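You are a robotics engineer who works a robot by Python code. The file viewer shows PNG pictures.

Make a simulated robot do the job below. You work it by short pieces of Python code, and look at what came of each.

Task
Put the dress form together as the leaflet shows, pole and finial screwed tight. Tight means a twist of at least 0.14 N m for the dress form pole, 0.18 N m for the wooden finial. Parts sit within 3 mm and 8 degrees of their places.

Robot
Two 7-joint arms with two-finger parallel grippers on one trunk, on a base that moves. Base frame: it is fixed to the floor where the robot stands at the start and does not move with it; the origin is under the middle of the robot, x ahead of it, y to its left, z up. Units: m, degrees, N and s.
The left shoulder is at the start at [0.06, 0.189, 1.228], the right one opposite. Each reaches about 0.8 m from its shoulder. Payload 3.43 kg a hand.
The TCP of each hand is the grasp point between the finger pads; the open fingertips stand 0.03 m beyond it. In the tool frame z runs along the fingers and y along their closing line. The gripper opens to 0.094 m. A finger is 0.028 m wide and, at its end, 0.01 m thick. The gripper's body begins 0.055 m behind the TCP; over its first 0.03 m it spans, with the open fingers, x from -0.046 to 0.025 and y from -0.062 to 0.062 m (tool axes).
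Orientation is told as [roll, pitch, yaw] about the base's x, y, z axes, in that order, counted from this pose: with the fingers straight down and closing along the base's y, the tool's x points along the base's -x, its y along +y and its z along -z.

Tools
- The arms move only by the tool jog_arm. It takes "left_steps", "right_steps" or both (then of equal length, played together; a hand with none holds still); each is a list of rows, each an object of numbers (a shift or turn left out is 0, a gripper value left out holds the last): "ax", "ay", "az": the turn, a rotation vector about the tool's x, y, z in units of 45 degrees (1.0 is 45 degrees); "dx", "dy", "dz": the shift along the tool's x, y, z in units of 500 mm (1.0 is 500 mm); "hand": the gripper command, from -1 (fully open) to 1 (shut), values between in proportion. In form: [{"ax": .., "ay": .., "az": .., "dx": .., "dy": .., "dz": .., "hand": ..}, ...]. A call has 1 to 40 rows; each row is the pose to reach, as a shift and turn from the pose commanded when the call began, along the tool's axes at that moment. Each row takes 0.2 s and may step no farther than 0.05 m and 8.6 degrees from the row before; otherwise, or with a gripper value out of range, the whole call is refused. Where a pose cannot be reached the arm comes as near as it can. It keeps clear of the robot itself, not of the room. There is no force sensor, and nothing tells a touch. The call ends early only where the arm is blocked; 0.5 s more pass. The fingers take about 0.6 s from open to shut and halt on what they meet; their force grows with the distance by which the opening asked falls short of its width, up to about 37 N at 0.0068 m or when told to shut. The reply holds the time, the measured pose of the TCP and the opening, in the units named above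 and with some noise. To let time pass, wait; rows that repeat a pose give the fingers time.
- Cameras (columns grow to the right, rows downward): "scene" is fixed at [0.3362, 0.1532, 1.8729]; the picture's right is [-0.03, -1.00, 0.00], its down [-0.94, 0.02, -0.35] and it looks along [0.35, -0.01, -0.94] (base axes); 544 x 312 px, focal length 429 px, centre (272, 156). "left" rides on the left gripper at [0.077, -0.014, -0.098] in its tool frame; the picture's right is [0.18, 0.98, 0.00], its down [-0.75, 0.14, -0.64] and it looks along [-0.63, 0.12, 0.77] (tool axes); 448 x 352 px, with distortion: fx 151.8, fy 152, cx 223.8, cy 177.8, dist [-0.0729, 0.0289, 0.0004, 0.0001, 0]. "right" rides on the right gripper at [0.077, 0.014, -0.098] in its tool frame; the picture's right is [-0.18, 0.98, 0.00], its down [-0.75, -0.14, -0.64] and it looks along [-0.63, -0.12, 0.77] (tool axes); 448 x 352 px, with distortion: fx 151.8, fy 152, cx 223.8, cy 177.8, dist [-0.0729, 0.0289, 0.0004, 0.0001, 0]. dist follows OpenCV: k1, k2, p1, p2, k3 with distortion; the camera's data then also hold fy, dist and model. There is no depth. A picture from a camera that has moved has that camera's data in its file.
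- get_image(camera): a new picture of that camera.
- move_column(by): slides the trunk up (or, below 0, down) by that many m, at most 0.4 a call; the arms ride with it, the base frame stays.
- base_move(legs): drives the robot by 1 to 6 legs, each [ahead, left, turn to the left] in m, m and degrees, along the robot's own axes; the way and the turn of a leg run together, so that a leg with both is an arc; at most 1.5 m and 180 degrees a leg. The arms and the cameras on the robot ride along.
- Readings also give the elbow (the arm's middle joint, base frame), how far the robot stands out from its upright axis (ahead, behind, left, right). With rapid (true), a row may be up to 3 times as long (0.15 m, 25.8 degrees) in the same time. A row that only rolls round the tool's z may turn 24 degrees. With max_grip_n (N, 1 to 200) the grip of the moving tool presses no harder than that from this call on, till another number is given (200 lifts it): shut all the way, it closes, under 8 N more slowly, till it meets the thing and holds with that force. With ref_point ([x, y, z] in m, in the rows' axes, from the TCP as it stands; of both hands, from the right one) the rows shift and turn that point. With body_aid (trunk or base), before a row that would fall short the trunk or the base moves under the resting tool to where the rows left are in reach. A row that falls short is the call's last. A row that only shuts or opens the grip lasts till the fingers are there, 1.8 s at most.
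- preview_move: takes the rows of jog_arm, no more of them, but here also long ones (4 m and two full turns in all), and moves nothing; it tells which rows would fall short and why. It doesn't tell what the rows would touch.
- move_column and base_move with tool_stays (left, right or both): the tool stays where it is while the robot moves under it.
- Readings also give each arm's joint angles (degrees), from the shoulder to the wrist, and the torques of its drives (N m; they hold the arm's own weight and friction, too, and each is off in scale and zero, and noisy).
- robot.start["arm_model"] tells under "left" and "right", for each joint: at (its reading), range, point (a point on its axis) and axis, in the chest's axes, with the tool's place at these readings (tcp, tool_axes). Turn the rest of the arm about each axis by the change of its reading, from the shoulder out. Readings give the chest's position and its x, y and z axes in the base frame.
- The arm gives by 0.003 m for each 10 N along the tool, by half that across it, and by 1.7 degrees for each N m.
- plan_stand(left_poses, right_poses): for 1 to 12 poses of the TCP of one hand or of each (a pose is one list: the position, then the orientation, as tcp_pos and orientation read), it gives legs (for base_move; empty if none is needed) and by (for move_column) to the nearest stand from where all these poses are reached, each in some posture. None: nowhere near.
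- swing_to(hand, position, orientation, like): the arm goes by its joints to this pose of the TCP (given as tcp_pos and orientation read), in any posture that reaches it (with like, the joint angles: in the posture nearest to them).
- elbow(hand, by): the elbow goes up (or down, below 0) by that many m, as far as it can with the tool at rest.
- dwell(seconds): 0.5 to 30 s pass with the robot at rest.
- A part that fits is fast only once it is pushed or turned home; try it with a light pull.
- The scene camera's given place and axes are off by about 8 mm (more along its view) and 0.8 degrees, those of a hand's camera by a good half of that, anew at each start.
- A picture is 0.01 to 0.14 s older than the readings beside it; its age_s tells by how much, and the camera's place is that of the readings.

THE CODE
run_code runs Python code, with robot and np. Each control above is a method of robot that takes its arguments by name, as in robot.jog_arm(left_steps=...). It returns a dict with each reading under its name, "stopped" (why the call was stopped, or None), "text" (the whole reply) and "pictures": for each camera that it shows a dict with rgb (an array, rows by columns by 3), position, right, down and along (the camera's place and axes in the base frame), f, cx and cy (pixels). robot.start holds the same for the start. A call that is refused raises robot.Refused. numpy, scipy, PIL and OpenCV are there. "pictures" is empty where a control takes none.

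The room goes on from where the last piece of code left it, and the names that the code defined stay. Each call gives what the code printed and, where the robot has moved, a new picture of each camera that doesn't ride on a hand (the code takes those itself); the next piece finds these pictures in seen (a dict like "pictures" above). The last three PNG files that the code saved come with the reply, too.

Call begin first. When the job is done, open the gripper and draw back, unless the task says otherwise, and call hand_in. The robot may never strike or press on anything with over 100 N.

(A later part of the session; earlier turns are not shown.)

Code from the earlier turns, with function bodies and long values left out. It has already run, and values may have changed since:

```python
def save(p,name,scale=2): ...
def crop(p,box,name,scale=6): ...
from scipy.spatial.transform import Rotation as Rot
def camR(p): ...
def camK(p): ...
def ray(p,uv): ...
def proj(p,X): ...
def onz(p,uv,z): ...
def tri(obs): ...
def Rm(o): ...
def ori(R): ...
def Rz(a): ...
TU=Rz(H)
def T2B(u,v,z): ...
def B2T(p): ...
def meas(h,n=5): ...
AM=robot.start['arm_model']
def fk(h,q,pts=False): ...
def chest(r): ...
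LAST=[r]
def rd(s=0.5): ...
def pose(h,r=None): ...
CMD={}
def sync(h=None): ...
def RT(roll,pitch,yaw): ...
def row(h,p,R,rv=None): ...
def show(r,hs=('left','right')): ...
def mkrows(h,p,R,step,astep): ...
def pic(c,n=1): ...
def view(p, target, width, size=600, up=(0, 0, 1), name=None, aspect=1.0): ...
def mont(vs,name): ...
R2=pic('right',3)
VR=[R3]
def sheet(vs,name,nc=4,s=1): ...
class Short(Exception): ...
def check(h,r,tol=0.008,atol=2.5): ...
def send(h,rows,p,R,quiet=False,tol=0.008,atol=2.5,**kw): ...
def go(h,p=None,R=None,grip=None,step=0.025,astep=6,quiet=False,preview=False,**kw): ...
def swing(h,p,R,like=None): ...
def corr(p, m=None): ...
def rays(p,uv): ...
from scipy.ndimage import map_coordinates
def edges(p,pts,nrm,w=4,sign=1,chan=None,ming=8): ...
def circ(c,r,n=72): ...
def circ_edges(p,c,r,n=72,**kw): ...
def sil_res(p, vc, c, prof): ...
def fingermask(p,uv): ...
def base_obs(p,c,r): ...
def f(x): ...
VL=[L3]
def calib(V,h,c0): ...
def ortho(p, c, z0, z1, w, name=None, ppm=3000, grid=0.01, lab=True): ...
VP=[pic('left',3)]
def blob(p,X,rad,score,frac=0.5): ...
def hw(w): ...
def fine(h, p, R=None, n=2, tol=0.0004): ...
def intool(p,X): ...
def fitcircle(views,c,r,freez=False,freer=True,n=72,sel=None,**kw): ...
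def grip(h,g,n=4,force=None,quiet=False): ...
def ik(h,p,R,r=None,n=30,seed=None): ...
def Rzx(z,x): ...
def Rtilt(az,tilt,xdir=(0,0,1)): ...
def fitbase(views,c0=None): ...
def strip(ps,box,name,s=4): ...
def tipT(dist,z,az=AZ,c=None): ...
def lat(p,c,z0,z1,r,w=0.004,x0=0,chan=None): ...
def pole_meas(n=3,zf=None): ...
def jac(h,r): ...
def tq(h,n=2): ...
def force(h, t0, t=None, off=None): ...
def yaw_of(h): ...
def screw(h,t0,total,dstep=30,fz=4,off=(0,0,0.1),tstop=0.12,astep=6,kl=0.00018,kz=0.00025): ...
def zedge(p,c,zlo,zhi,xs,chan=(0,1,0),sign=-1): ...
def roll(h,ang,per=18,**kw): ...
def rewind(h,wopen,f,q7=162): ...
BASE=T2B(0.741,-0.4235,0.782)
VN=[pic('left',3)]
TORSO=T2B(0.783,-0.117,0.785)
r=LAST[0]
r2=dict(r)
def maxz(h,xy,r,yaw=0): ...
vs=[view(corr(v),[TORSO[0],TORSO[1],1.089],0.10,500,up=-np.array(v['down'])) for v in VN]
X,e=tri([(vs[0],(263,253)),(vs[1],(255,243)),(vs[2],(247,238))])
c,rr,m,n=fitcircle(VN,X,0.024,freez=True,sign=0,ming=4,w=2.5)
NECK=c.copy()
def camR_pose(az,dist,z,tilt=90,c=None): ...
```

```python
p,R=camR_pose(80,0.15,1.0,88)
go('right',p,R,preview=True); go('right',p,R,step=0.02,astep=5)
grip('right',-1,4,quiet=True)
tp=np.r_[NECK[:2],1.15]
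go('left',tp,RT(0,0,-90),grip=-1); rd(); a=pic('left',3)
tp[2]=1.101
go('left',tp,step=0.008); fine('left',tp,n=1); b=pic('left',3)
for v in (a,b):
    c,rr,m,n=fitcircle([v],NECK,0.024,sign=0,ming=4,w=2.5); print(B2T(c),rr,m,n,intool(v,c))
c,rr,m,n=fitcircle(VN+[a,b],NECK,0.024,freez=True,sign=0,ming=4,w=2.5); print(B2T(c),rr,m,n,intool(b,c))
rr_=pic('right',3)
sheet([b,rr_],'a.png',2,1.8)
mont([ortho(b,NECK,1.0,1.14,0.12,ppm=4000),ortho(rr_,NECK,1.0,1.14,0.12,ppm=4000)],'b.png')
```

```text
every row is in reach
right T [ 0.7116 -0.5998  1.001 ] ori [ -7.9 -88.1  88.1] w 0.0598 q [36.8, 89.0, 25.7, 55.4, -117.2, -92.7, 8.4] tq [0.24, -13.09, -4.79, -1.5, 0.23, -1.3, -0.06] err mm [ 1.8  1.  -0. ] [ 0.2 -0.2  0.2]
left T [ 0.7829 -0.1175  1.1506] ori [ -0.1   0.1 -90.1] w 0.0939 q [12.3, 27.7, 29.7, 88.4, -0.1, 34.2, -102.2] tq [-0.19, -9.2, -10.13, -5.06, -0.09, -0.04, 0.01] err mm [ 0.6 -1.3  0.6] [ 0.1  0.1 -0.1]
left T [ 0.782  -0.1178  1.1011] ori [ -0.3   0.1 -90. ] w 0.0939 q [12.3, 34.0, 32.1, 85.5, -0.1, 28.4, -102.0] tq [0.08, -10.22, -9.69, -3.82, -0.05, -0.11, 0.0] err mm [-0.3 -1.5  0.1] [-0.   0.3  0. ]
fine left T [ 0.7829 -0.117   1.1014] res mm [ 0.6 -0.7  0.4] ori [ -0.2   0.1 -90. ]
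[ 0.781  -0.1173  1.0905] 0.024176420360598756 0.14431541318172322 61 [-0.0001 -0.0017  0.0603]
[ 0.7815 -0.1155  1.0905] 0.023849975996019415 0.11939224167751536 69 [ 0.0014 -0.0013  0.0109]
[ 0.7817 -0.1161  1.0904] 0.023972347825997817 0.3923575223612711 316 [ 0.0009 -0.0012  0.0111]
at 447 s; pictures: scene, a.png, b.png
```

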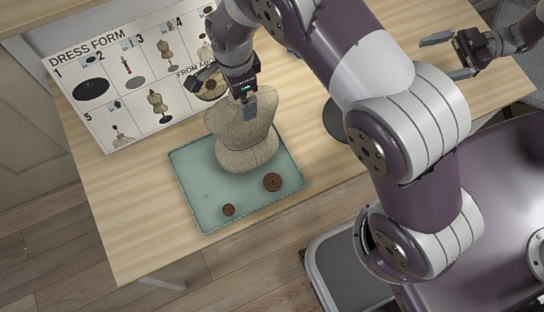

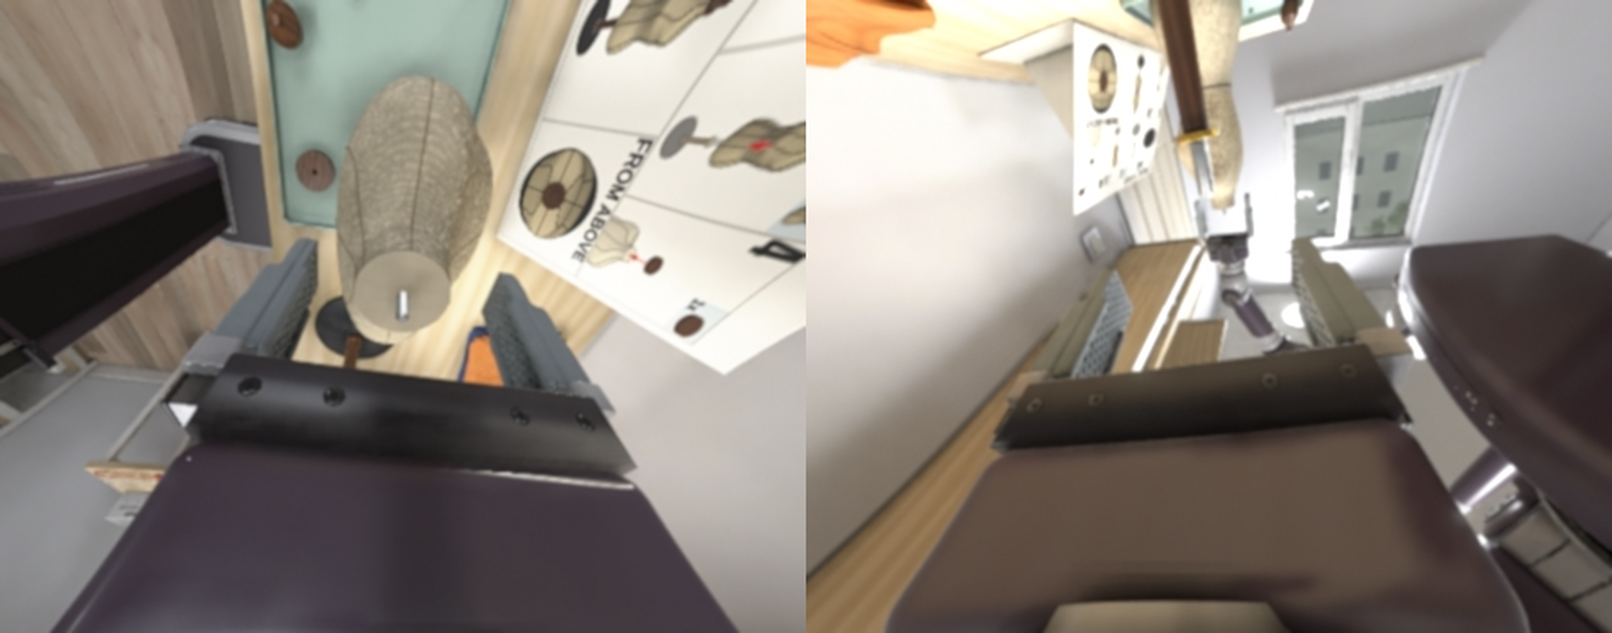

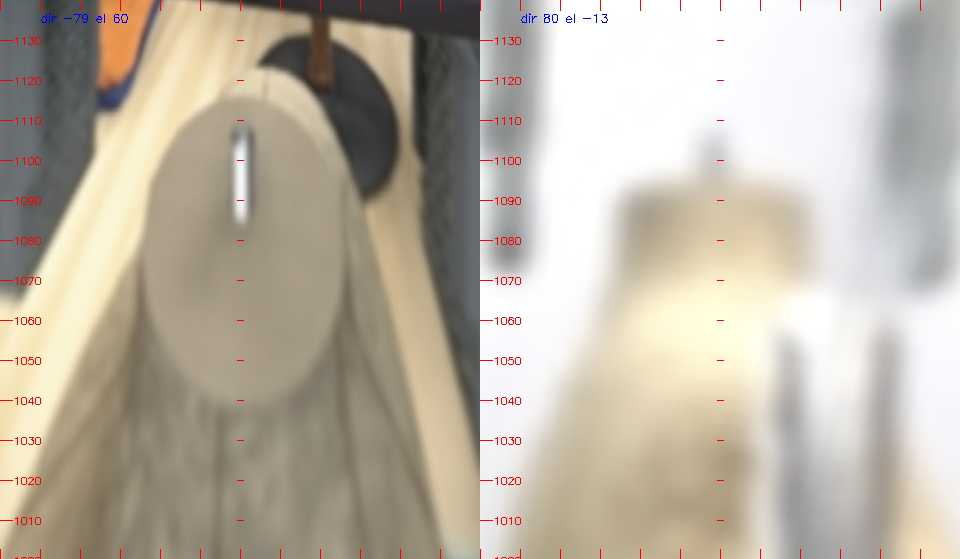

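```python
go('left',CMD['left'][0]+T2B(-0.0013,0.0011,-0.001),quiet=True)
t0L=tq('left',3)
grip('left',hw(0.058),3,quiet=True)
grip('left',1,6,force=12); print(force('left',t0L))
grip('left',1,4,force=200); print(force('left',t0L))
ps=[pic('left',2)]
go('left',CMD['left'][0]+[0,0,0.008],step=0.002); rd(); print(force('left',t0L)); ps.append(pic('left',2))
for i in range(3):
    r=rd(5); print(r['left_grip_width'],force('left',t0L)); ps.append(pic('left',2))
strip(ps,(170,30,290,210),'a.png',2.7)
```

```text
left T [ 0.7807 -0.1143  1.0994] ori [ -0.1   0.  -90. ] w 0.0503 q [12.7, 34.1, 32.1, 85.5, 0.0, 28.2, -102.6] tq [-0.06, -10.19, -10.16, -4.58, -0.01, -0.12, 0.02] err mm [-1.5 -0.1 -0.9] [-0.   0.1 -0. ]
[-0.5  0.  -0.7]
left T [ 0.7805 -0.1141  1.0993] ori [  0.    0.  -90.2] w 0.0495 q [12.7, 34.0, 32.2, 85.6, 0.1, 28.1, -102.7] tq [0.05, -9.95, -10.18, -4.5, -0.08, -0.01, 0.0] err mm [-1.7  0.1 -1. ] [ 0.   0.  -0.2]
[ 0.1 -0.4 -0.8]
left T [ 0.7821 -0.1142  1.107 ] ori [ -0.1   0.1 -90.1] w 0.0495 q [12.7, 33.0, 31.8, 86.1, -0.1, 29.1, -102.6] tq [0.2, -10.92, -10.92, -5.01, -0.03, -0.1, 0.0] err mm [-0.1  0.1 -1.3] [ 0.1  0.1 -0.1]
[-0.3 -0.3 -3. ]
0.0495 [-0.1 -0.3 -3.5]
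0.0495 [-0.2 -0.1 -3.2]
0.0495 [ 0.2 -0.3 -3.9]
at 470 s; pictures: scene, a.png
```

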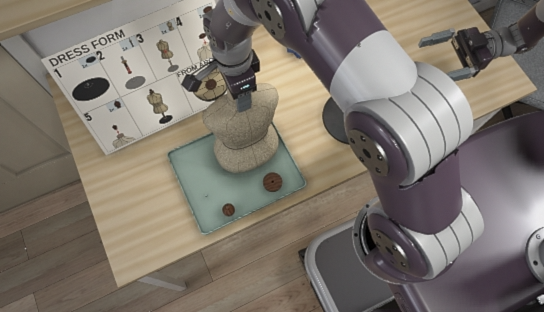

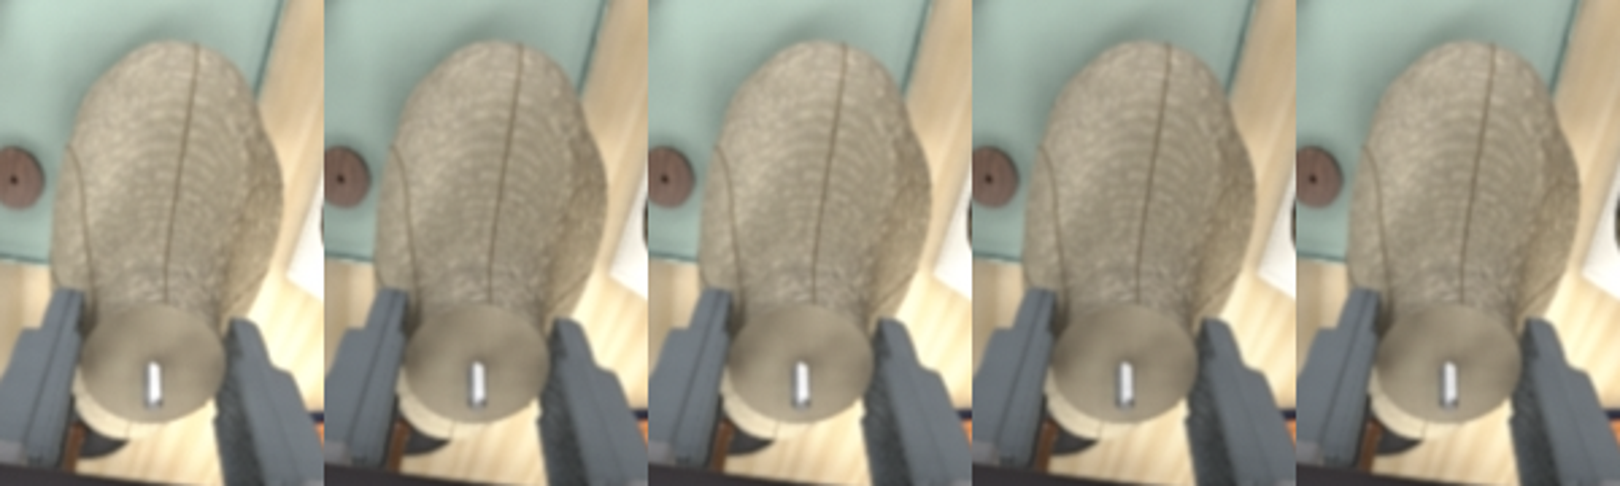

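```python
def held(h,w):
    g=LAST[0][h+'_grip_width']
    if g<w: raise Short('lost grip %.4f'%g)
go('left',CMD['left'][0]+[0,0,0.025],step=0.005); held('left',0.046)
c0=B2T(CMD['left'][0])
go('left',T2B(0.755,-0.275,c0[2]),step=0.008); held('left',0.046); ps.append(pic('left',2))
r=robot.move_column(by=0.045); rd(1); sync(); show(LAST[0]); print(LAST[0]['trunk travel left (down, up)']); held('left',0.046)
p,R=camR_pose(80,0.13,0.985,88)
go('right',p,R,step=0.02)
go('left',T2B(0.752,-0.28,1.26),RT(0,0,-90),step=0.008); held('left',0.046); ps.append(pic('left',2))
a=pic('right',3); save(a,'right.png')
strip(ps[-3:],(170,30,290,210),'a.png',2.7)
```

```text
left T [ 0.7818 -0.1148  1.1327] ori [ -0.1   0.1 -90.1] w 0.0495 q [12.6, 29.9, 30.6, 87.5, -0.1, 32.1, -102.5] tq [0.17, -10.43, -11.59, -5.63, -0.03, 0.04, 0.0] err mm [-0.4 -0.6 -0.6] [ 0.1  0.1 -0.1]
left T [ 0.7543 -0.2764  1.1343] ori [ -0.1   0.1 -90.1] w 0.0495 q [-10.9, 24.7, 33.4, 93.9, -0.1, 28.0, -78.9] tq [0.37, -9.91, -10.9, -4.71, -0.02, -0.01, -0.01] err mm [-0.7 -1.4  1. ] [ 0.1  0.1 -0.1]
left T [ 0.7546 -0.277   1.1791] ori [ -0.1   0.1 -90.1] w 0.0495 q [-11.0, 25.2, 33.0, 94.1, -0.1, 27.6, -78.9] tq [0.03, -10.18, -10.74, -4.81, -0.05, -0.02, 0.0] err mm [0. 0. 0.] [0. 0. 0.]
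right T [ 0.7115 -0.6018  1.046 ] ori [ -5.7 -88.2  86. ] w 0.0941 q [36.9, 89.6, 25.4, 55.1, -117.2, -92.7, 8.5] tq [-0.06, -13.17, -4.97, -1.51, 0.14, -1.35, -0.03] err mm [0. 0. 0.] [0. 0. 0.]
[-0.984, 0.006]
right T [ 0.7132 -0.5795  0.9867] ori [  1.6 -87.7  78.3] w 0.0941 q [34.0, 105.0, 19.6, 42.9, -114.1, -93.0, 11.3] tq [0.42, -12.77, -4.58, -1.71, 0.26, -1.29, -0.09] err mm [-0.1  1.6  0.7] [-0.3 -0.  -0.1]
left T [ 0.7511 -0.2789  1.2603] ori [ -0.   -0.1 -90.1] w 0.0495 q [-11.4, 15.6, 28.0, 97.6, 0.1, 38.5, -78.5] tq [-0.15, -9.27, -10.76, -5.66, -0.02, -0.09, 0.0] err mm [-0.9  1.1  0.3] [-0.1 -0.  -0.1]
at 483 s; pictures: scene, right.png, a.png
```

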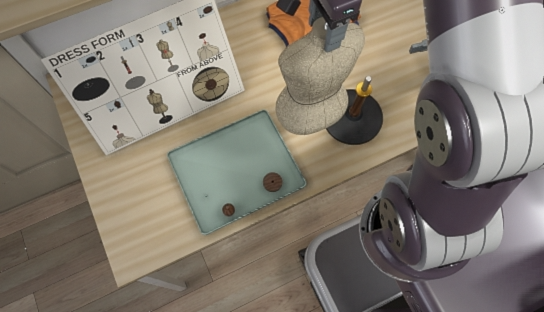

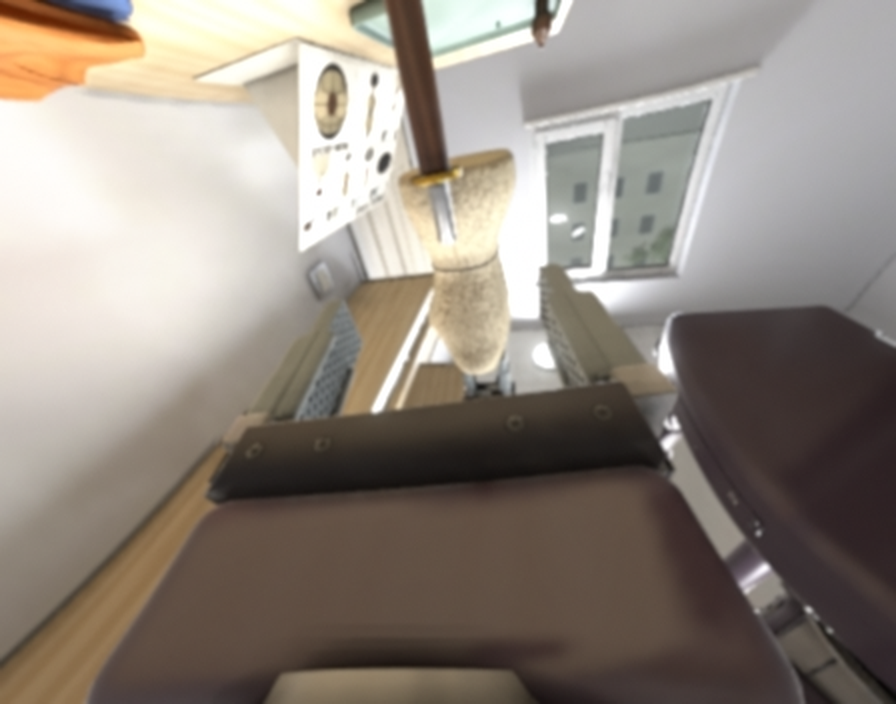

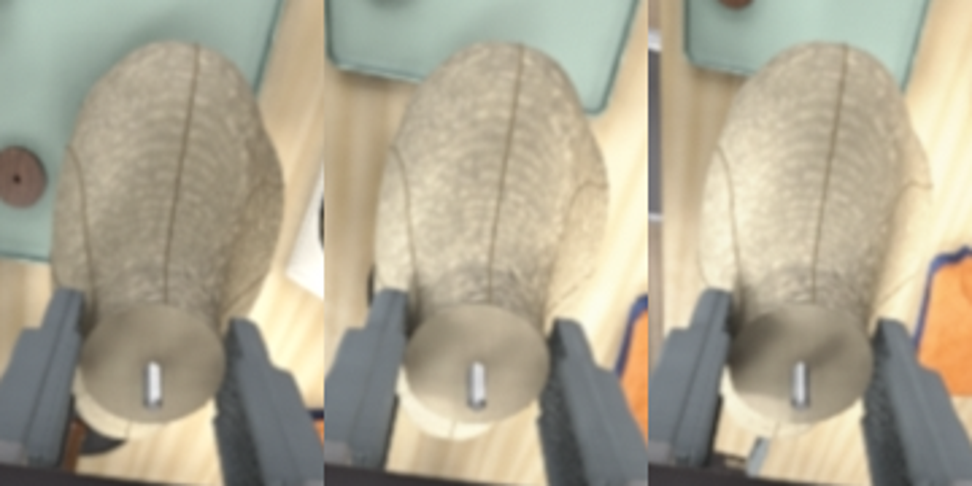

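```python
go('left',T2B(0.750,-0.285,1.324),step=0.008); held('left',0.046); rd()
a=pic('right',3)
t=pose('left')[0]
im1=ortho(a,t,0.93,1.07,0.16,ppm=4000)
go('left',np.r_[BASE[:2],1.324],step=0.007); held('left',0.046); rd(1); show(LAST[0])
b=pic('right',4)
mont([im1,ortho(b,BASE,0.93,1.07,0.16,ppm=4000)],'b.png'); save(b,'right.png')
```

```text
left T [ 0.7496 -0.2826  1.3248] ori [ -0.   -0.1 -90.1] w 0.0495 q [-12.1, 10.4, 23.1, 97.3, 0.0, 49.0, -77.8] tq [0.21, -8.61, -10.84, -6.74, -0.02, -0.12, -0.03] err mm [-0.4  2.4  0.8] [-0.1 -0.  -0.1]
left T [ 0.7402 -0.4222  1.325 ] ori [ -0.   -0.1 -90.1] w 0.0495 q [-31.4, 19.0, 20.1, 87.3, 0.0, 53.4, -58.5] tq [0.35, -10.05, -11.62, -7.03, -0.03, -0.08, -0.03] err mm [-0.8  1.3  1. ] [-0.1 -0.  -0.1]
left T [ 0.7402 -0.4221  1.3249] ori [ -0.   -0.1 -90.1] w 0.0495 q [-31.4, 19.0, 20.1, 87.3, 0.0, 53.4, -58.5] tq [0.05, -9.94, -11.65, -7.18, 0.0, -0.02, -0.03] err mm [-0.8  1.4  0.9] [-0.1 -0.  -0.1]
right T [ 0.7135 -0.58    0.9866] ori [  1.5 -87.8  78.3] w 0.0941 q [34.0, 104.9, 19.6, 43.0, -114.0, -92.9, 11.3] tq [-0.07, -12.38, -4.65, -1.94, 0.2, -1.34, -0.04] err mm [0.2 1.  0.6] [-0.2  0.  -0.2]
at 491 s; pictures: scene, b.png, right.png
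```

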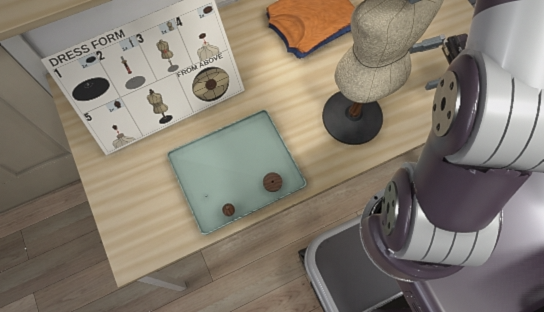

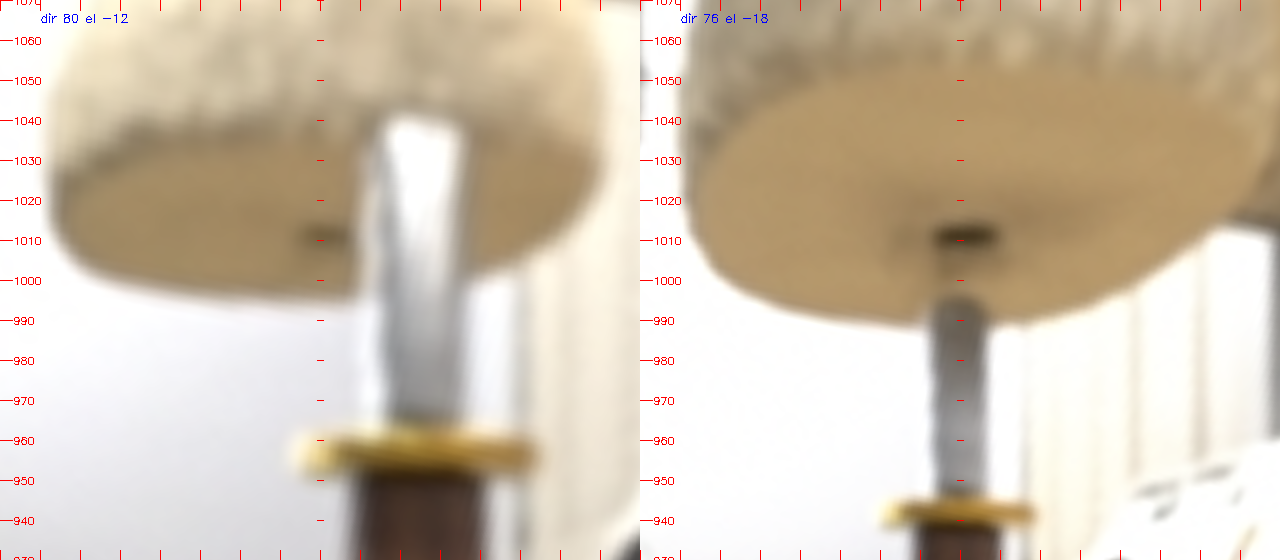

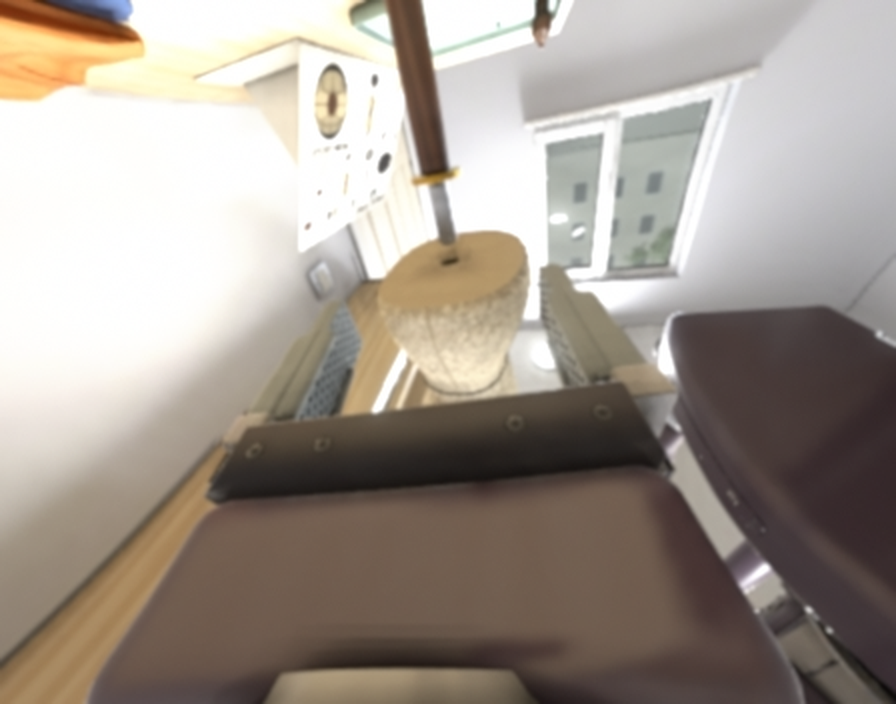

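```python
def arc(h,poses,preview=False,**kw):
    rows=[row(h,p,R) for p,R in poses]
    if preview: print(robot.preview_move(**{h+'_steps':rows})['text']); return
    return send(h,rows,*poses[-1],**kw)
def darkblob(p,c,z,w=0.03,h=0.016):
    q=corr(p); o=np.array(q['position']); d=np.array(c[:2])-o[:2]; d/=np.linalg.norm(d); rt=np.array([d[1],-d[0],0])
    xs=np.arange(-w/2,w/2,.0002); zs=np.arange(z-h/2,z+h/2,.0002)
    X=np.array([c[0],c[1],0])+xs[None,:,None]*rt+zs[:,None,None]*np.array([0,0,1.])
    uv=proj(q,X.reshape(-1,3)).reshape(len(zs),len(xs),2)
    g=map_coordinates(q['rgb'].astype(float).mean(2),[uv[...,1],uv[...,0]],order=3)
    bg=np.percentile(g,70); ww=np.clip(bg-g-0.35*(bg-g.min()),0,0.3*(bg-g.min()))
    return (ww.sum(0)@xs)/ww.sum(),(ww.sum(1)@zs)/ww.sum(),rt
def hole_meas(p):
    zb=pose('left')[0][2]-0.3135
    x,z,rt=darkblob(p,BASE,zb); s1=lat(p,BASE,0.915,0.932,0.011); s2=lat(p,BASE,0.96,0.98,0.0075,w=.003)
    print('hole x %.1f z %.4f | shaft %.1f (%.1f) spigot %.1f (%.1f)'%(x*1000,z,s1[0]*1000,s1[1]*1000,s2[0]*1000,s2[1]*1000),B2T(rt))
    return B2T(rt)[:2],x-(s1[0]+s2[0])/2
m1=hole_meas(b)
ps_=[camR_pose(az,0.13,0.985,88-(80-az)*0.15) for az in np.linspace(80,30,13)[1:]]
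arc('right',ps_,preview=True)
```

```text
hole x 1.2 z 1.0107 | shaft -0.8 (11.1) spigot -0.2 (6.8) [ 0.9703 -0.242   0.    ]
every row is in reach
at 491 s; pictures: scene
```

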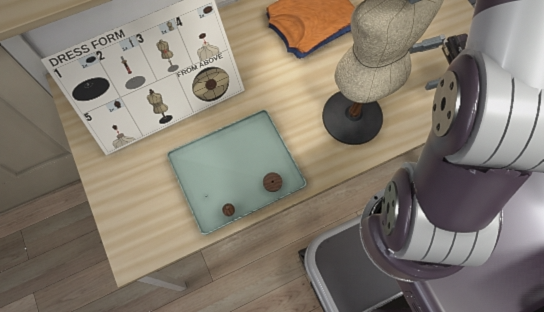

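```python
arc('right',ps_); rd(1); show(LAST[0])
c=pic('right',4); m2=hole_meas(c)
off=np.linalg.solve(np.array([m1[0],m2[0]]),[m1[1],m2[1]]); print(off*1000)
ortho(c,BASE,0.90,1.07,0.16,'b.png',ppm=4000); save(c,'right.png')
```

```text
right T [ 0.6039 -0.5036  0.9884] ori [ -0.8 -80.3  30.5] w 0.0941 q [25.6, 93.0, 57.4, 71.7, -57.1, -104.6, -35.0] tq [0.71, -7.34, 1.21, 1.82, -0.9, -1.01, -0.04] err mm [ 1.1 -0.3 -1.6] [-0.2  0.  -0.3]
left T [ 0.7406 -0.4218  1.3229] ori [ -0.   -0.1 -90.1] w 0.0495 q [-31.4, 19.3, 20.0, 87.0, 0.0, 53.5, -58.5] tq [0.09, -9.76, -11.86, -7.47, -0.04, 0.01, 0.01] err mm [-0.4  1.7 -1.1] [-0.1 -0.  -0.1]
right T [ 0.6045 -0.5042  0.9883] ori [ -0.9 -80.3  30.5] w 0.0941 q [25.7, 92.9, 57.5, 71.7, -57.1, -104.6, -35.1] tq [-0.19, -6.97, 0.83, 1.69, -0.77, -1.13, -0.03] err mm [ 1.7 -0.9 -1.7] [-0.3 -0.  -0.4]
hole x 2.3 z 1.0091 | shaft -0.7 (11.2) spigot 1.4 (5.8) [ 0.4424 -0.8968  0.    ]
[ 1.3494 -1.5186]
at 495 s; pictures: scene, b.png, right.png
```

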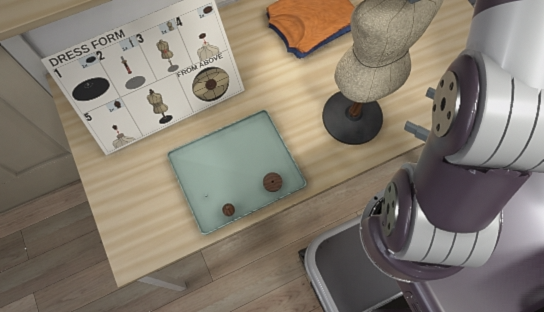

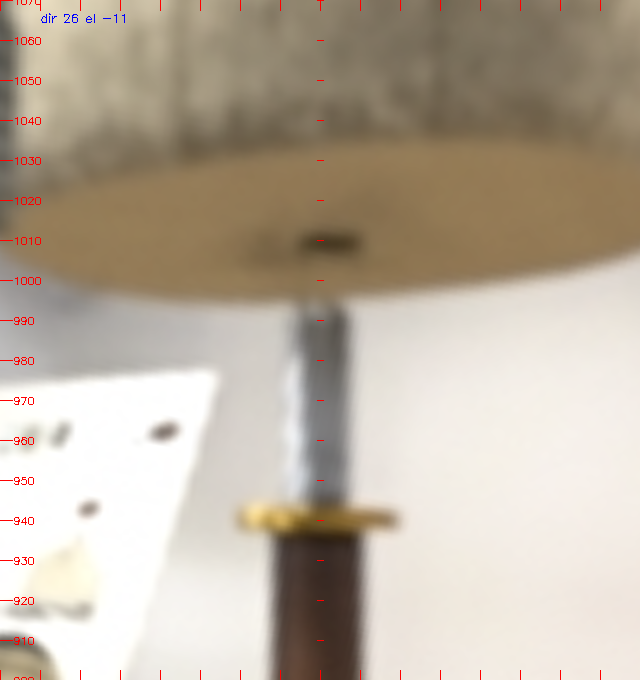

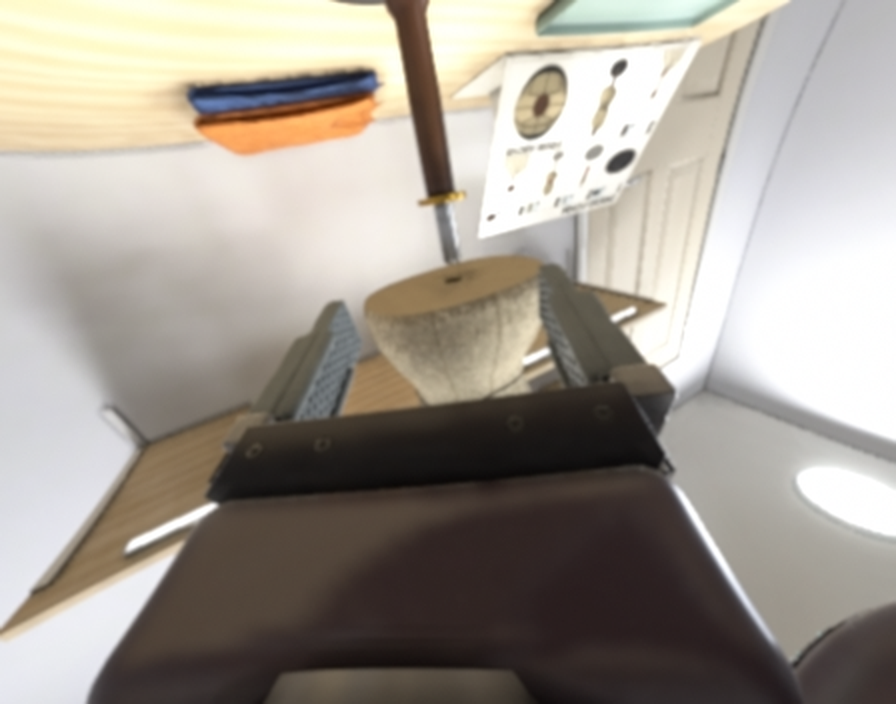

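```python
go('left',CMD['left'][0]+T2B(-0.0013,0.0019,-0.010),step=0.003); rd(1)
c=pic('right',4); m2=hole_meas(c); im1=ortho(c,BASE,0.92,1.05,0.10,ppm=4000)
t0L=tq('left',3)
def descend(h,t0,dz,n,off,fstop=4,flat=3,kl=0):
    for i in range(n):
        F=force(h,t0,off=off) if i else np.zeros(3)
        go(h,CMD[h][0]+T2B(np.clip(F[0]*kl,-.001,.001),np.clip(F[1]*kl,-.001,.001),-dz),quiet=True); t=tq(h,1)
        F=force(h,t0,t,off=off); print('%.4f'%CMD[h][0][2],B2T(pose(h)[0]),np.round(ori(TU.T@pose(h)[1]),1),F,LAST[0][h+'_grip_width'])
        if F[2]>fstop or np.abs(F[:2]).max()>flat: return True
    return False
descend('left',t0L,0.002,10,[0,0,0.3],fstop=2.5)
c=pic('right',4); mont([im1,ortho(c,BASE,0.92,1.05,0.10,ppm=4000)],'b.png')
```

```text
left T [ 0.7403 -0.4211  1.3136] ori [ -0.   -0.1 -90.1] w 0.0495 q [-31.1, 19.5, 20.9, 87.7, 0.0, 51.7, -58.8] tq [0.17, -9.62, -12.05, -7.64, -0.07, 0.01, 0.01] err mm [ 0.6  0.5 -0.4] [-0.1 -0.  -0.1]
hole x 0.9 z 0.9979 | shaft -0.7 (11.2) spigot 1.3 (5.9) [ 0.4422 -0.8969  0.    ]
1.3120 [ 0.7389 -0.4195  1.3122] [ -0.   -0.1 -90.1] [-0.   0.1  0.1] 0.0495
1.3100 [ 0.7397 -0.4205  1.3106] [ -0.   -0.1 -90.1] [ 0.   0.  -0.4] 0.0495
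1.3080 [ 0.7406 -0.4204  1.308 ] [ -0.   -0.1 -90.1] [-0.   0.   0.2] 0.0495
1.3060 [ 0.7398 -0.4197  1.3065] [ -0.   -0.1 -90.1] [0.1 0.  0.2] 0.0495
1.3040 [ 0.7412 -0.4213  1.3048] [ -0.   -0.1 -90.1] [0. 0. 0.] 0.0495
1.3020 [ 0.7401 -0.4205  1.3033] [ -0.1  -0.1 -90.1] [-0.  -0.  -0.1] 0.0495
1.3000 [ 0.7388 -0.4215  1.2993] [ -0.1  -0.1 -90.1] [ 0.  -0.  -0.4] 0.0495
1.2980 [ 0.7393 -0.4203  1.2981] [ -0.   -0.1 -90.1] [-0.1 -0.2  0. ] 0.0495
1.2960 [ 0.7389 -0.4198  1.2969] [  0.1   0.  -90.1] [ 0.  -0.1  0. ] 0.0495
1.2940 [ 0.7388 -0.4206  1.2943] [  0.1   0.  -90.1] [ 0.1  0.1 -0.2] 0.0495
at 509 s; pictures: scene, b.png
```

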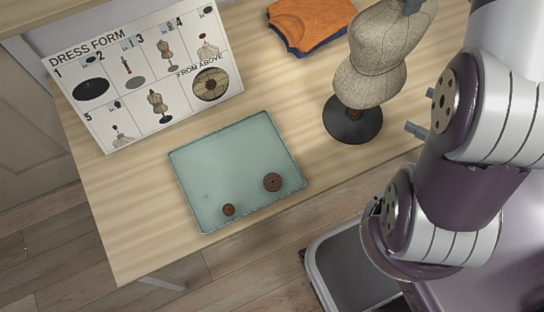

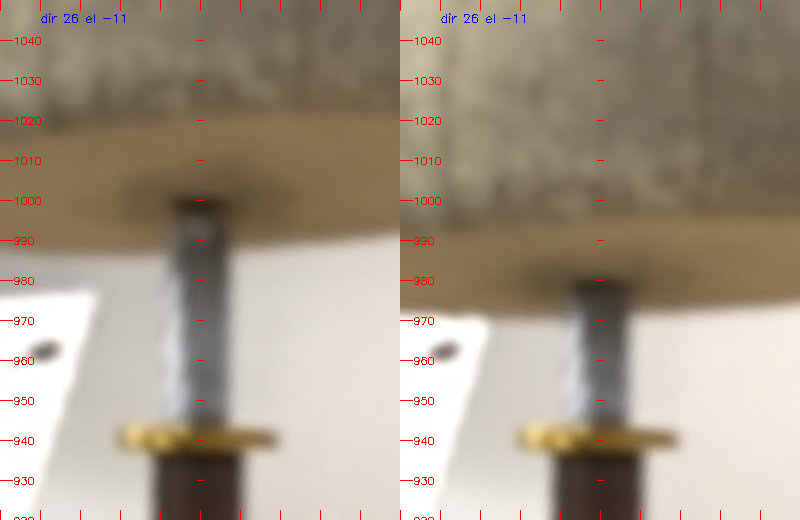

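```python
go('left',CMD['left'][0]+T2B(0.0005,-0.0008,0),quiet=True)
descend('left',t0L,0.002,24,[0,0,0.3],fstop=6,kl=0.0003)
c=pic('right',4); ortho(c,BASE,0.90,1.0,0.10,'b.png',ppm=6000);
```

```text
1.2920 [ 0.7405 -0.422   1.2917] [  0.1   0.1 -90.1] [-0.1  0.  -0.5] 0.0495
1.2900 [ 0.74   -0.4208  1.2895] [ -0.1  -0.1 -90.2] [-0.2 -0.1 -0.3] 0.0495
1.2880 [ 0.7411 -0.4221  1.2875] [ -0.1   0.  -90.2] [-0.4  0.2  0.3] 0.0495
1.2860 [ 0.741  -0.4212  1.2852] [ -0.1   0.  -90.2] [-0.3 -0.1  0.2] 0.0495
1.2840 [ 0.7412 -0.4194  1.2838] [ -0.1  -0.1 -90.2] [-0.3 -0.2 -0.1] 0.0495
1.2820 [ 0.74   -0.421   1.2822] [  0.   -0.1 -90.2] [-0.1 -0.   0. ] 0.0495
1.2800 [ 0.7404 -0.4203  1.2805] [  0.   -0.1 -90.2] [-0.1 -0.1  0.3] 0.0495
1.2780 [ 0.739  -0.4209  1.2777] [  0.    0.  -90.2] [ 0.1  0.  -0.1] 0.0495
1.2760 [ 0.7397 -0.4217  1.2757] [  0.1   0.  -90.1] [ 0.  -0.  -0.2] 0.0495
1.2740 [ 0.7398 -0.42    1.2739] [ -0.   -0.1 -90.1] [ 0.  -0.   0.2] 0.0495
1.2720 [ 0.7393 -0.4218  1.2714] [  0.    0.  -90.1] [ 0.   0.1 -0.1] 0.0495
1.2700 [ 0.7394 -0.4212  1.2692] [  0.1   0.  -90.1] [0. 0. 0.] 0.0495
1.2680 [ 0.7397 -0.4205  1.2662] [  0.1   0.  -90.1] [0.1 0.  0.2] 0.0495
1.2660 [ 0.7386 -0.421   1.2665] [  0.1   0.  -90.1] [0.1 0.  0.1] 0.0495
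1.2640 [ 0.7389 -0.4211  1.2635] [  0.1   0.  -90.1] [0.1 0.  0.1] 0.0495
1.2620 [ 0.7399 -0.4213  1.2613] [  0.1   0.  -90.1] [ 0.  -0.1 -0. ] 0.0495
1.2600 [ 0.7403 -0.4196  1.2593] [ -0.   -0.1 -90.1] [-0. -0.  0.] 0.0495
1.2580 [ 0.7387 -0.421   1.2588] [ -0.1   0.  -90.1] [ 0.  -0.1  3.3] 0.0495
1.2560 [ 0.7393 -0.4214  1.2574] [  0.1  -0.1 -90.1] [-0.1 -0.1  8.1] 0.0495
at 529 s; pictures: scene, b.png
```

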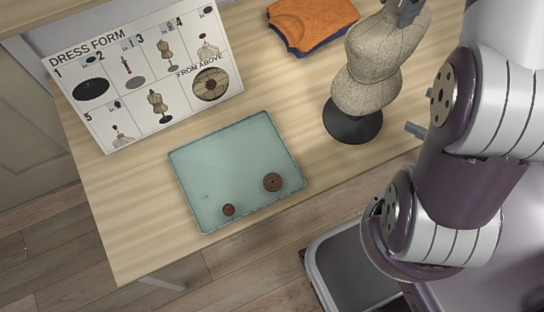

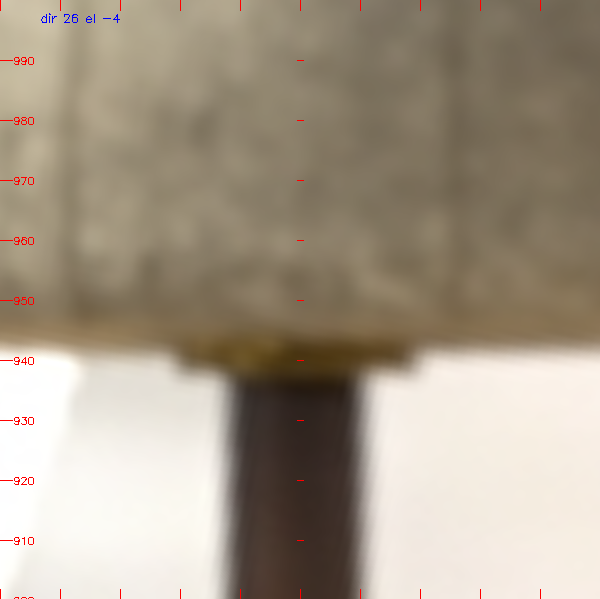

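```python
descend('left',t0L,0.001,5,[0,0,0.3],fstop=17)
c2=pic('right',4)
descend('left',t0L,-0.001,5,[0,0,0.3],fstop=100)
c3=pic('right',4)
mont([ortho(v,BASE,0.92,0.97,0.07,ppm=7000) for v in (c,c2,c3)],'b.png')
```

```text
1.2550 [ 0.7393 -0.4214  1.2574] [  0.1  -0.2 -90.1] [-0.1 -0.1  8. ] 0.0495
1.2540 [ 0.7393 -0.4213  1.2574] [  0.1  -0.2 -90.1] [-0.2 -0.3 12.3] 0.0495
1.2530 [ 0.7402 -0.4214  1.2573] [  0.    0.  -90.2] [-0.1 -0.1 12.1] 0.0495
1.2520 [ 0.7408 -0.4215  1.2573] [ -0.1   0.  -90.2] [-0.4 -0.1 13.9] 0.0495
1.2510 [ 0.7408 -0.4223  1.2573] [ -0.1   0.1 -90.2] [-0.4  0.5 15.7] 0.0495
1.2520 [ 0.7405 -0.422   1.2573] [ -0.1   0.  -90.2] [-0.3  0.  13.7] 0.0495
1.2530 [ 0.7403 -0.4217  1.2573] [  0.   -0.2 -90.2] [-0.1 -0.2 11.6] 0.0495
1.2540 [ 0.7402 -0.4215  1.2573] [  0.   -0.2 -90.2] [-0.1 -0.3 10.1] 0.0495
1.2550 [ 0.739  -0.4212  1.2589] [  0.   -0.1 -90.2] [ 0.1 -0.1  7.6] 0.0495
1.2560 [ 0.739  -0.4212  1.2589] [  0.   -0.1 -90.2] [ 0.1 -0.2  8.1] 0.0495
at 538 s; pictures: scene, b.png
```

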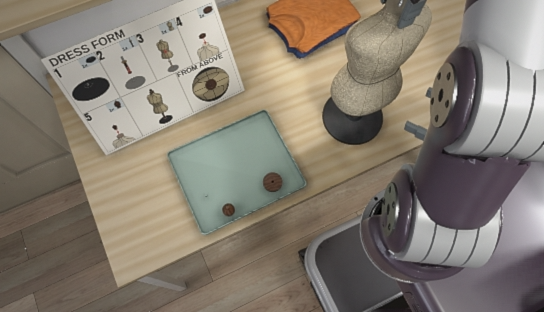

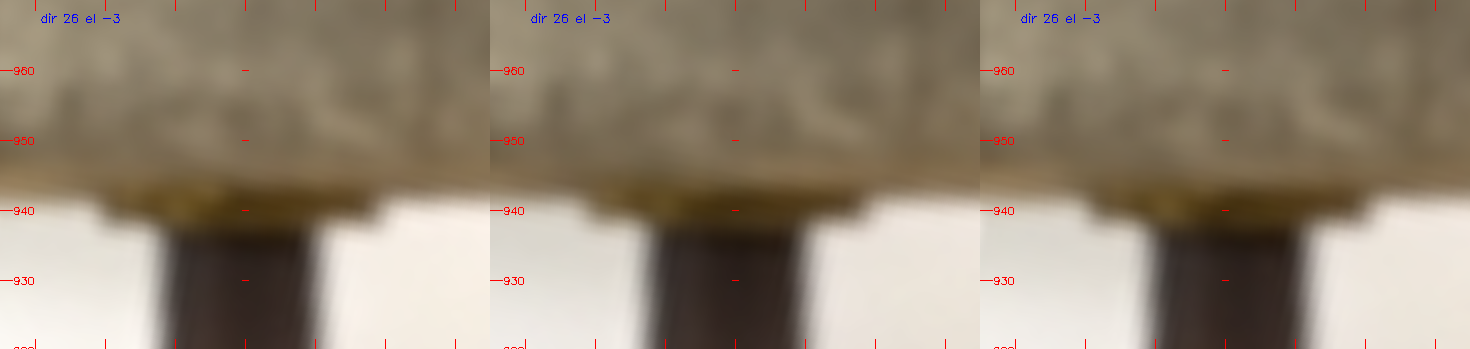

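```python
go('left',CMD['left'][0]+[0,0,0.002],quiet=True)
grip('left',hw(0.062),4); grip('left',-1,3,quiet=True)
go('left',CMD['left'][0]+[0,0,0.025],step=0.008); rd(); VN2=[pic('left',3)]
go('left',np.r_[CMD['left'][0][:2],1.305],RT(0,0,0),step=0.01); rd(); VN2.append(pic('left',3))
roll('left',90); rd(); VN2.append(pic('left',3))
NECK=np.r_[BASE[:2],1.249]
for v in VN2:
    c,rr,m,n=fitcircle([v],NECK,0.024,sign=0,ming=4,w=2.5); print(B2T(c),rr,m,n,intool(v,c))
c,rr,m,n=fitcircle(VN2,NECK,0.024,freez=True,sign=0,ming=4,w=2.5); print(B2T(c),rr,m,n)
NECK=c.copy()
roll('left',-90)
sheet(VN2,'a.png',3,1.3)
arc('right',[camR_pose(az,0.13+0.03*(az-30)/50,0.985,88-(80-az)*0.15) for az in np.linspace(30,80,13)[1:]])
go('right',*camR_pose(80,0.15,1.24,88),preview=True);
```

```text
left T [ 0.7397 -0.4214  1.2586] ori [  0.1   0.  -90.1] w 0.0617 q [-31.3, 23.7, 24.8, 88.0, -0.1, 43.4, -58.5] tq [0.14, -9.16, -10.06, -5.68, -0.04, -0.02, -0.01] err mm [-0.2  1.1  0.6] [ 0.  -0.1 -0.1]
left T [ 0.7391 -0.422   1.2838] ori [  0.    0.  -90.1] w 0.0938 q [-31.3, 21.6, 23.2, 88.1, -0.1, 47.1, -58.5] tq [-0.42, -8.54, -10.34, -5.97, -0.1, 0.07, 0.03] err mm [-0.8  0.5  0.8] [ 0.   0.  -0.1]
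left T [ 0.7384 -0.4187  1.304 ] ori [0.  0.2 0.1] w 0.0938 q [-31.1, 20.0, 21.8, 87.6, 0.1, 50.6, 31.4] tq [-0.02, -8.52, -10.51, -6.23, 0.08, 0.04, 0.01] err mm [-1.4  3.8 -1. ] [-0.1  0.2  0.1]
[ 0.7407 -0.4247  1.249 ] 0.024152572726119027 0.13691180052991714 68 [-0.0025  0.0014  0.0345]
[ 0.7431 -0.4216  1.249 ] 0.024039979159023592 0.14394947736272506 68 [-0.0047 -0.0026  0.0549]
[ 0.7419 -0.4235  1.249 ] 0.023839492517126734 0.14561130139172376 59 [ 0.0026 -0.0006  0.0561]
[ 0.741  -0.4241  1.25  ] 0.0241045401844187 0.46000919385637734 181
right T [ 0.7088 -0.6106  0.9867] ori [  1.  -87.9  78.6] w 0.0941 q [38.3, 107.0, 17.2, 40.1, -117.8, -95.3, 13.7] tq [-0.55, -12.14, -5.08, -2.26, 0.31, -1.29, -0.01] err mm [ 0.8 -0.   0.7] [-0.1  0.  -0.4]
every row is in reach
at 553 s; pictures: scene, a.png
```

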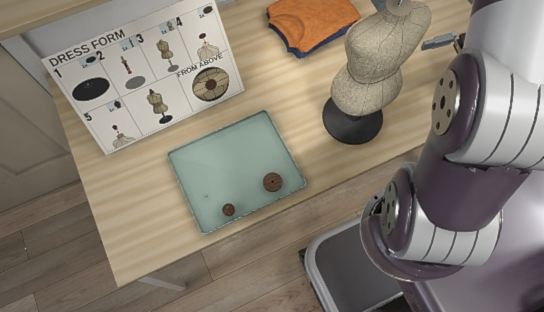

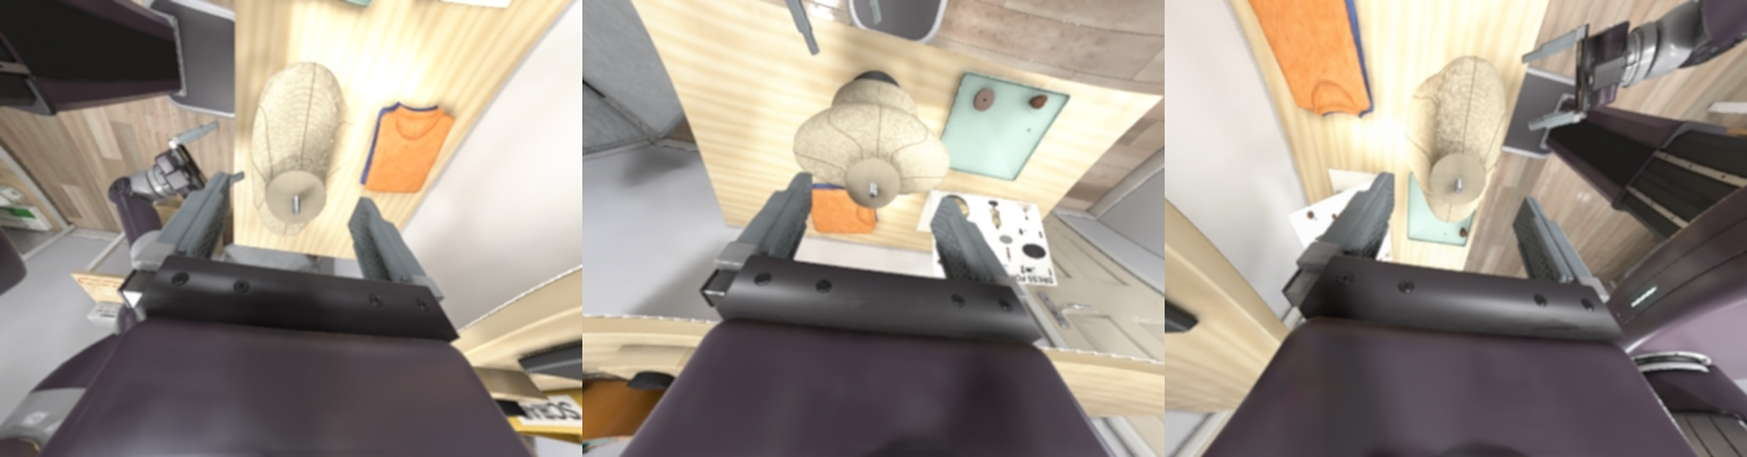

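```python
go('right',*camR_pose(80,0.18,1.33,88))
go('left',T2B(0.68,-0.16,1.305),RT(0,0,0))
go('left',T2B(0.66,-0.13,1.24))
r=robot.move_column(by=-0.33); rd(1); sync(); show(LAST[0]); print(LAST[0]['chest position'])
CAP=T2B(0.657,-0.137,0.785); FIN=T2B(0.637,-0.003,0.785)
VC=[pic('left',3)]
roll('left',80); rd(); VC.append(pic('left',3))
roll('left',-160); rd(); VC.append(pic('left',3))
sheet(VC,'a.png',3,1.3)
mont([ortho(v,CAP,0.76,0.83,0.09,ppm=4000) for v in [VL[13],VL[14],VR[1],VR[8]]],'b.png')
```

```text
right T [ 0.7057 -0.6298  1.3318] ori [  3.1 -87.6  76.5] w 0.0941 q [40.7, 34.7, 29.4, 94.5, -119.6, -98.4, 18.6] tq [-0.11, -11.15, -7.05, -2.59, 0.32, -1.37, -0.03] err mm [1.1 0.5 0.8] [-0.4  0.  -0.4]
left T [ 0.6801 -0.1595  1.3034] ori [-0.3 -0.1 -0. ] w 0.0938 q [8.7, -1.7, 29.4, 112.5, 0.6, 39.7, -9.0] tq [-0.35, -5.25, -8.48, -5.51, -0.09, 0.05, 0.0] err mm [ 0.1  0.5 -1.6] [-0.2 -0.2 -0. ]
left T [ 0.6596 -0.1306  1.2376] ori [-0.2 -0.1  0. ] w 0.0938 q [15.0, 2.7, 36.7, 114.6, 0.6, 26.0, -15.4] tq [-0.07, -6.13, -8.16, -3.54, -0.01, -0.1, 0.0] err mm [-0.4 -0.6 -2.4] [-0.1 -0.2 -0. ]
left T [ 0.6596 -0.1314  0.9074] ori [-0.2 -0.1  0. ] w 0.0938 q [15.0, 2.6, 37.7, 114.0, 0.7, 25.7, -15.4] tq [0.02, -6.03, -8.34, -4.14, 0.0, -0.03, 0.0] err mm [0. 0. 0.] [0. 0. 0.]
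right T [ 0.7045 -0.628   1.0027] ori [  2.7 -87.8  77.1] w 0.0941 q [40.8, 35.1, 29.9, 93.9, -119.7, -98.5, 18.3] tq [-0.05, -11.56, -7.04, -2.55, 0.36, -1.29, -0.03] err mm [0. 0. 0.] [0. 0. 0.]
[0.454, -0.2266, 1.0833]
at 571 s; pictures: scene, a.png, b.png
```

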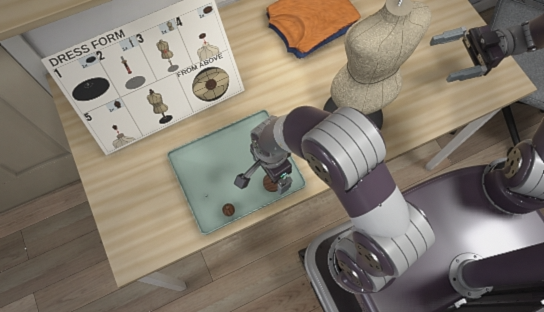

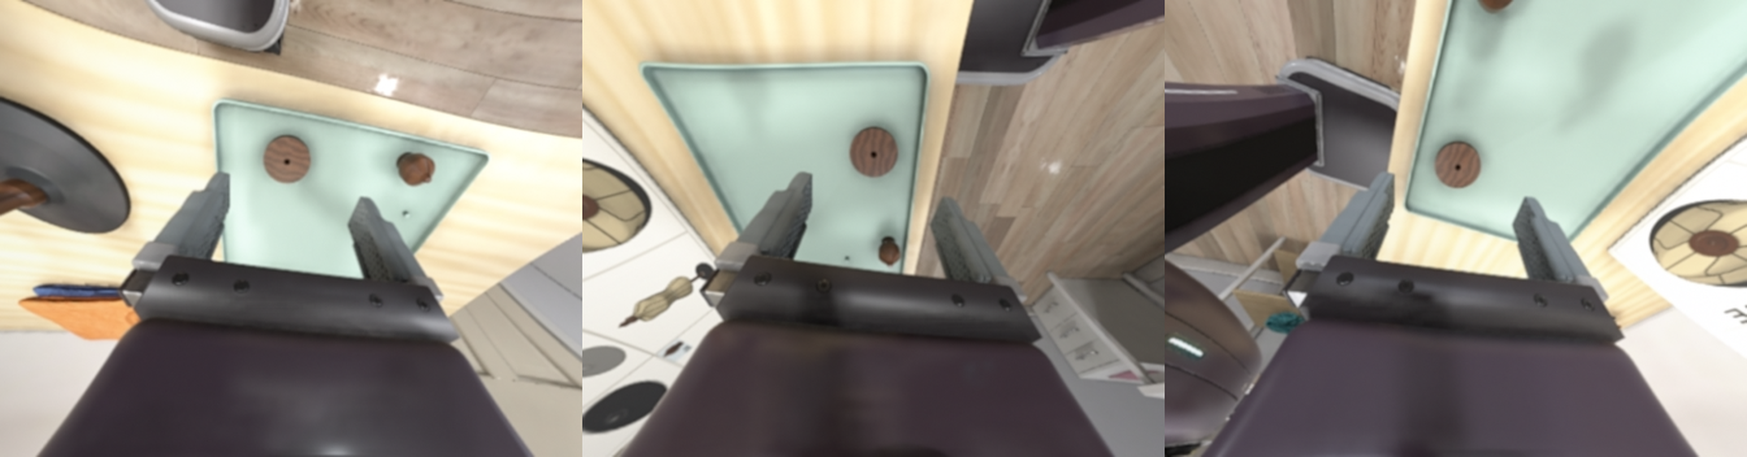

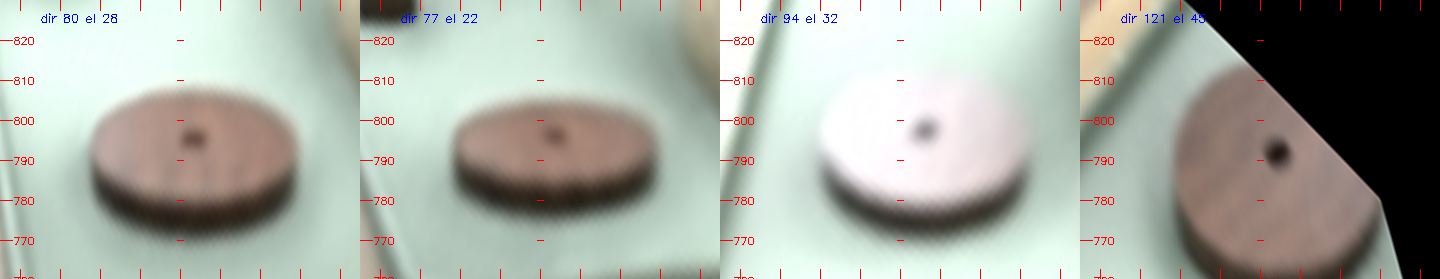

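```python
X=T2B(0.6615,-0.137,0.795)
obs=[(corr(p),blob(corr(p),X,6,lambda g:-g.mean(2))) for p in VC+[VL[13],VL[14]]]
X,e=tri(obs);print(B2T(X),e)
BR=dict(chan=[0,1,0],sign=1,ming=10,w=4)
c,rr,m,n=fitcircle(VC,X,0.0255,freez=True,**BR); print(B2T(c),rr,m,n)
CAP=np.r_[X[:2],0.785]
go('left',np.r_[CAP[:2],0.86],RT(0,0,0),grip=hw(0.072))
go('left',np.r_[CAP[:2],0.826],step=0.006); rd(); a=pic('left',3)
uv=blob(corr(a),X,6,lambda g:-g.mean(2)); Y=onz(corr(a),uv,X[2]); print(B2T(Y),intool(a,Y)); show(LAST[0],['left'])
save(a,'left.png')
```

```text
[ 0.6617 -0.1372  0.7889] [array([ 0.4, -1.9]), array([-0. , -2.2]), array([ 0.5, -1.8]), array([-3.3, -1.2]), array([2. , 3.5])]
[ 0.6611 -0.1371  0.7947] 0.026606535116717834 0.254792619637403 218
left T [ 0.661  -0.1361  0.8597] ori [0.1 0.  0.1] w 0.0715 q [13.6, 9.5, 41.5, 111.6, -0.2, 17.3, -13.0] tq [-0.3, -6.12, -8.5, -3.44, -0.08, 0.09, 0.03] err mm [-0.7  1.1 -0.3] [0.1 0.  0.1]
left T [ 0.6603 -0.1365  0.8253] ori [0.2 0.1 0. ] w 0.0715 q [13.5, 14.7, 44.6, 108.8, -0.2, 11.9, -13.0] tq [-0.19, -6.97, -8.05, -2.53, -0.05, -0.07, 0.04] err mm [-1.4  0.8 -0.7] [ 0.1  0.2 -0. ]
[ 0.6656 -0.1366  0.7889] [-0.0053 -0.0002  0.0367]
left T [ 0.6603 -0.1365  0.8256] ori [0.2 0.  0. ] w 0.0715 q [13.5, 14.7, 44.6, 108.8, -0.2, 11.9, -13.0] tq [0.18, -7.03, -8.08, -2.51, 0.0, -0.05, 0.02] err mm [-1.4  0.8 -0.4] [0.2 0.1 0. ]
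at 577 s; pictures: scene, left.png
```

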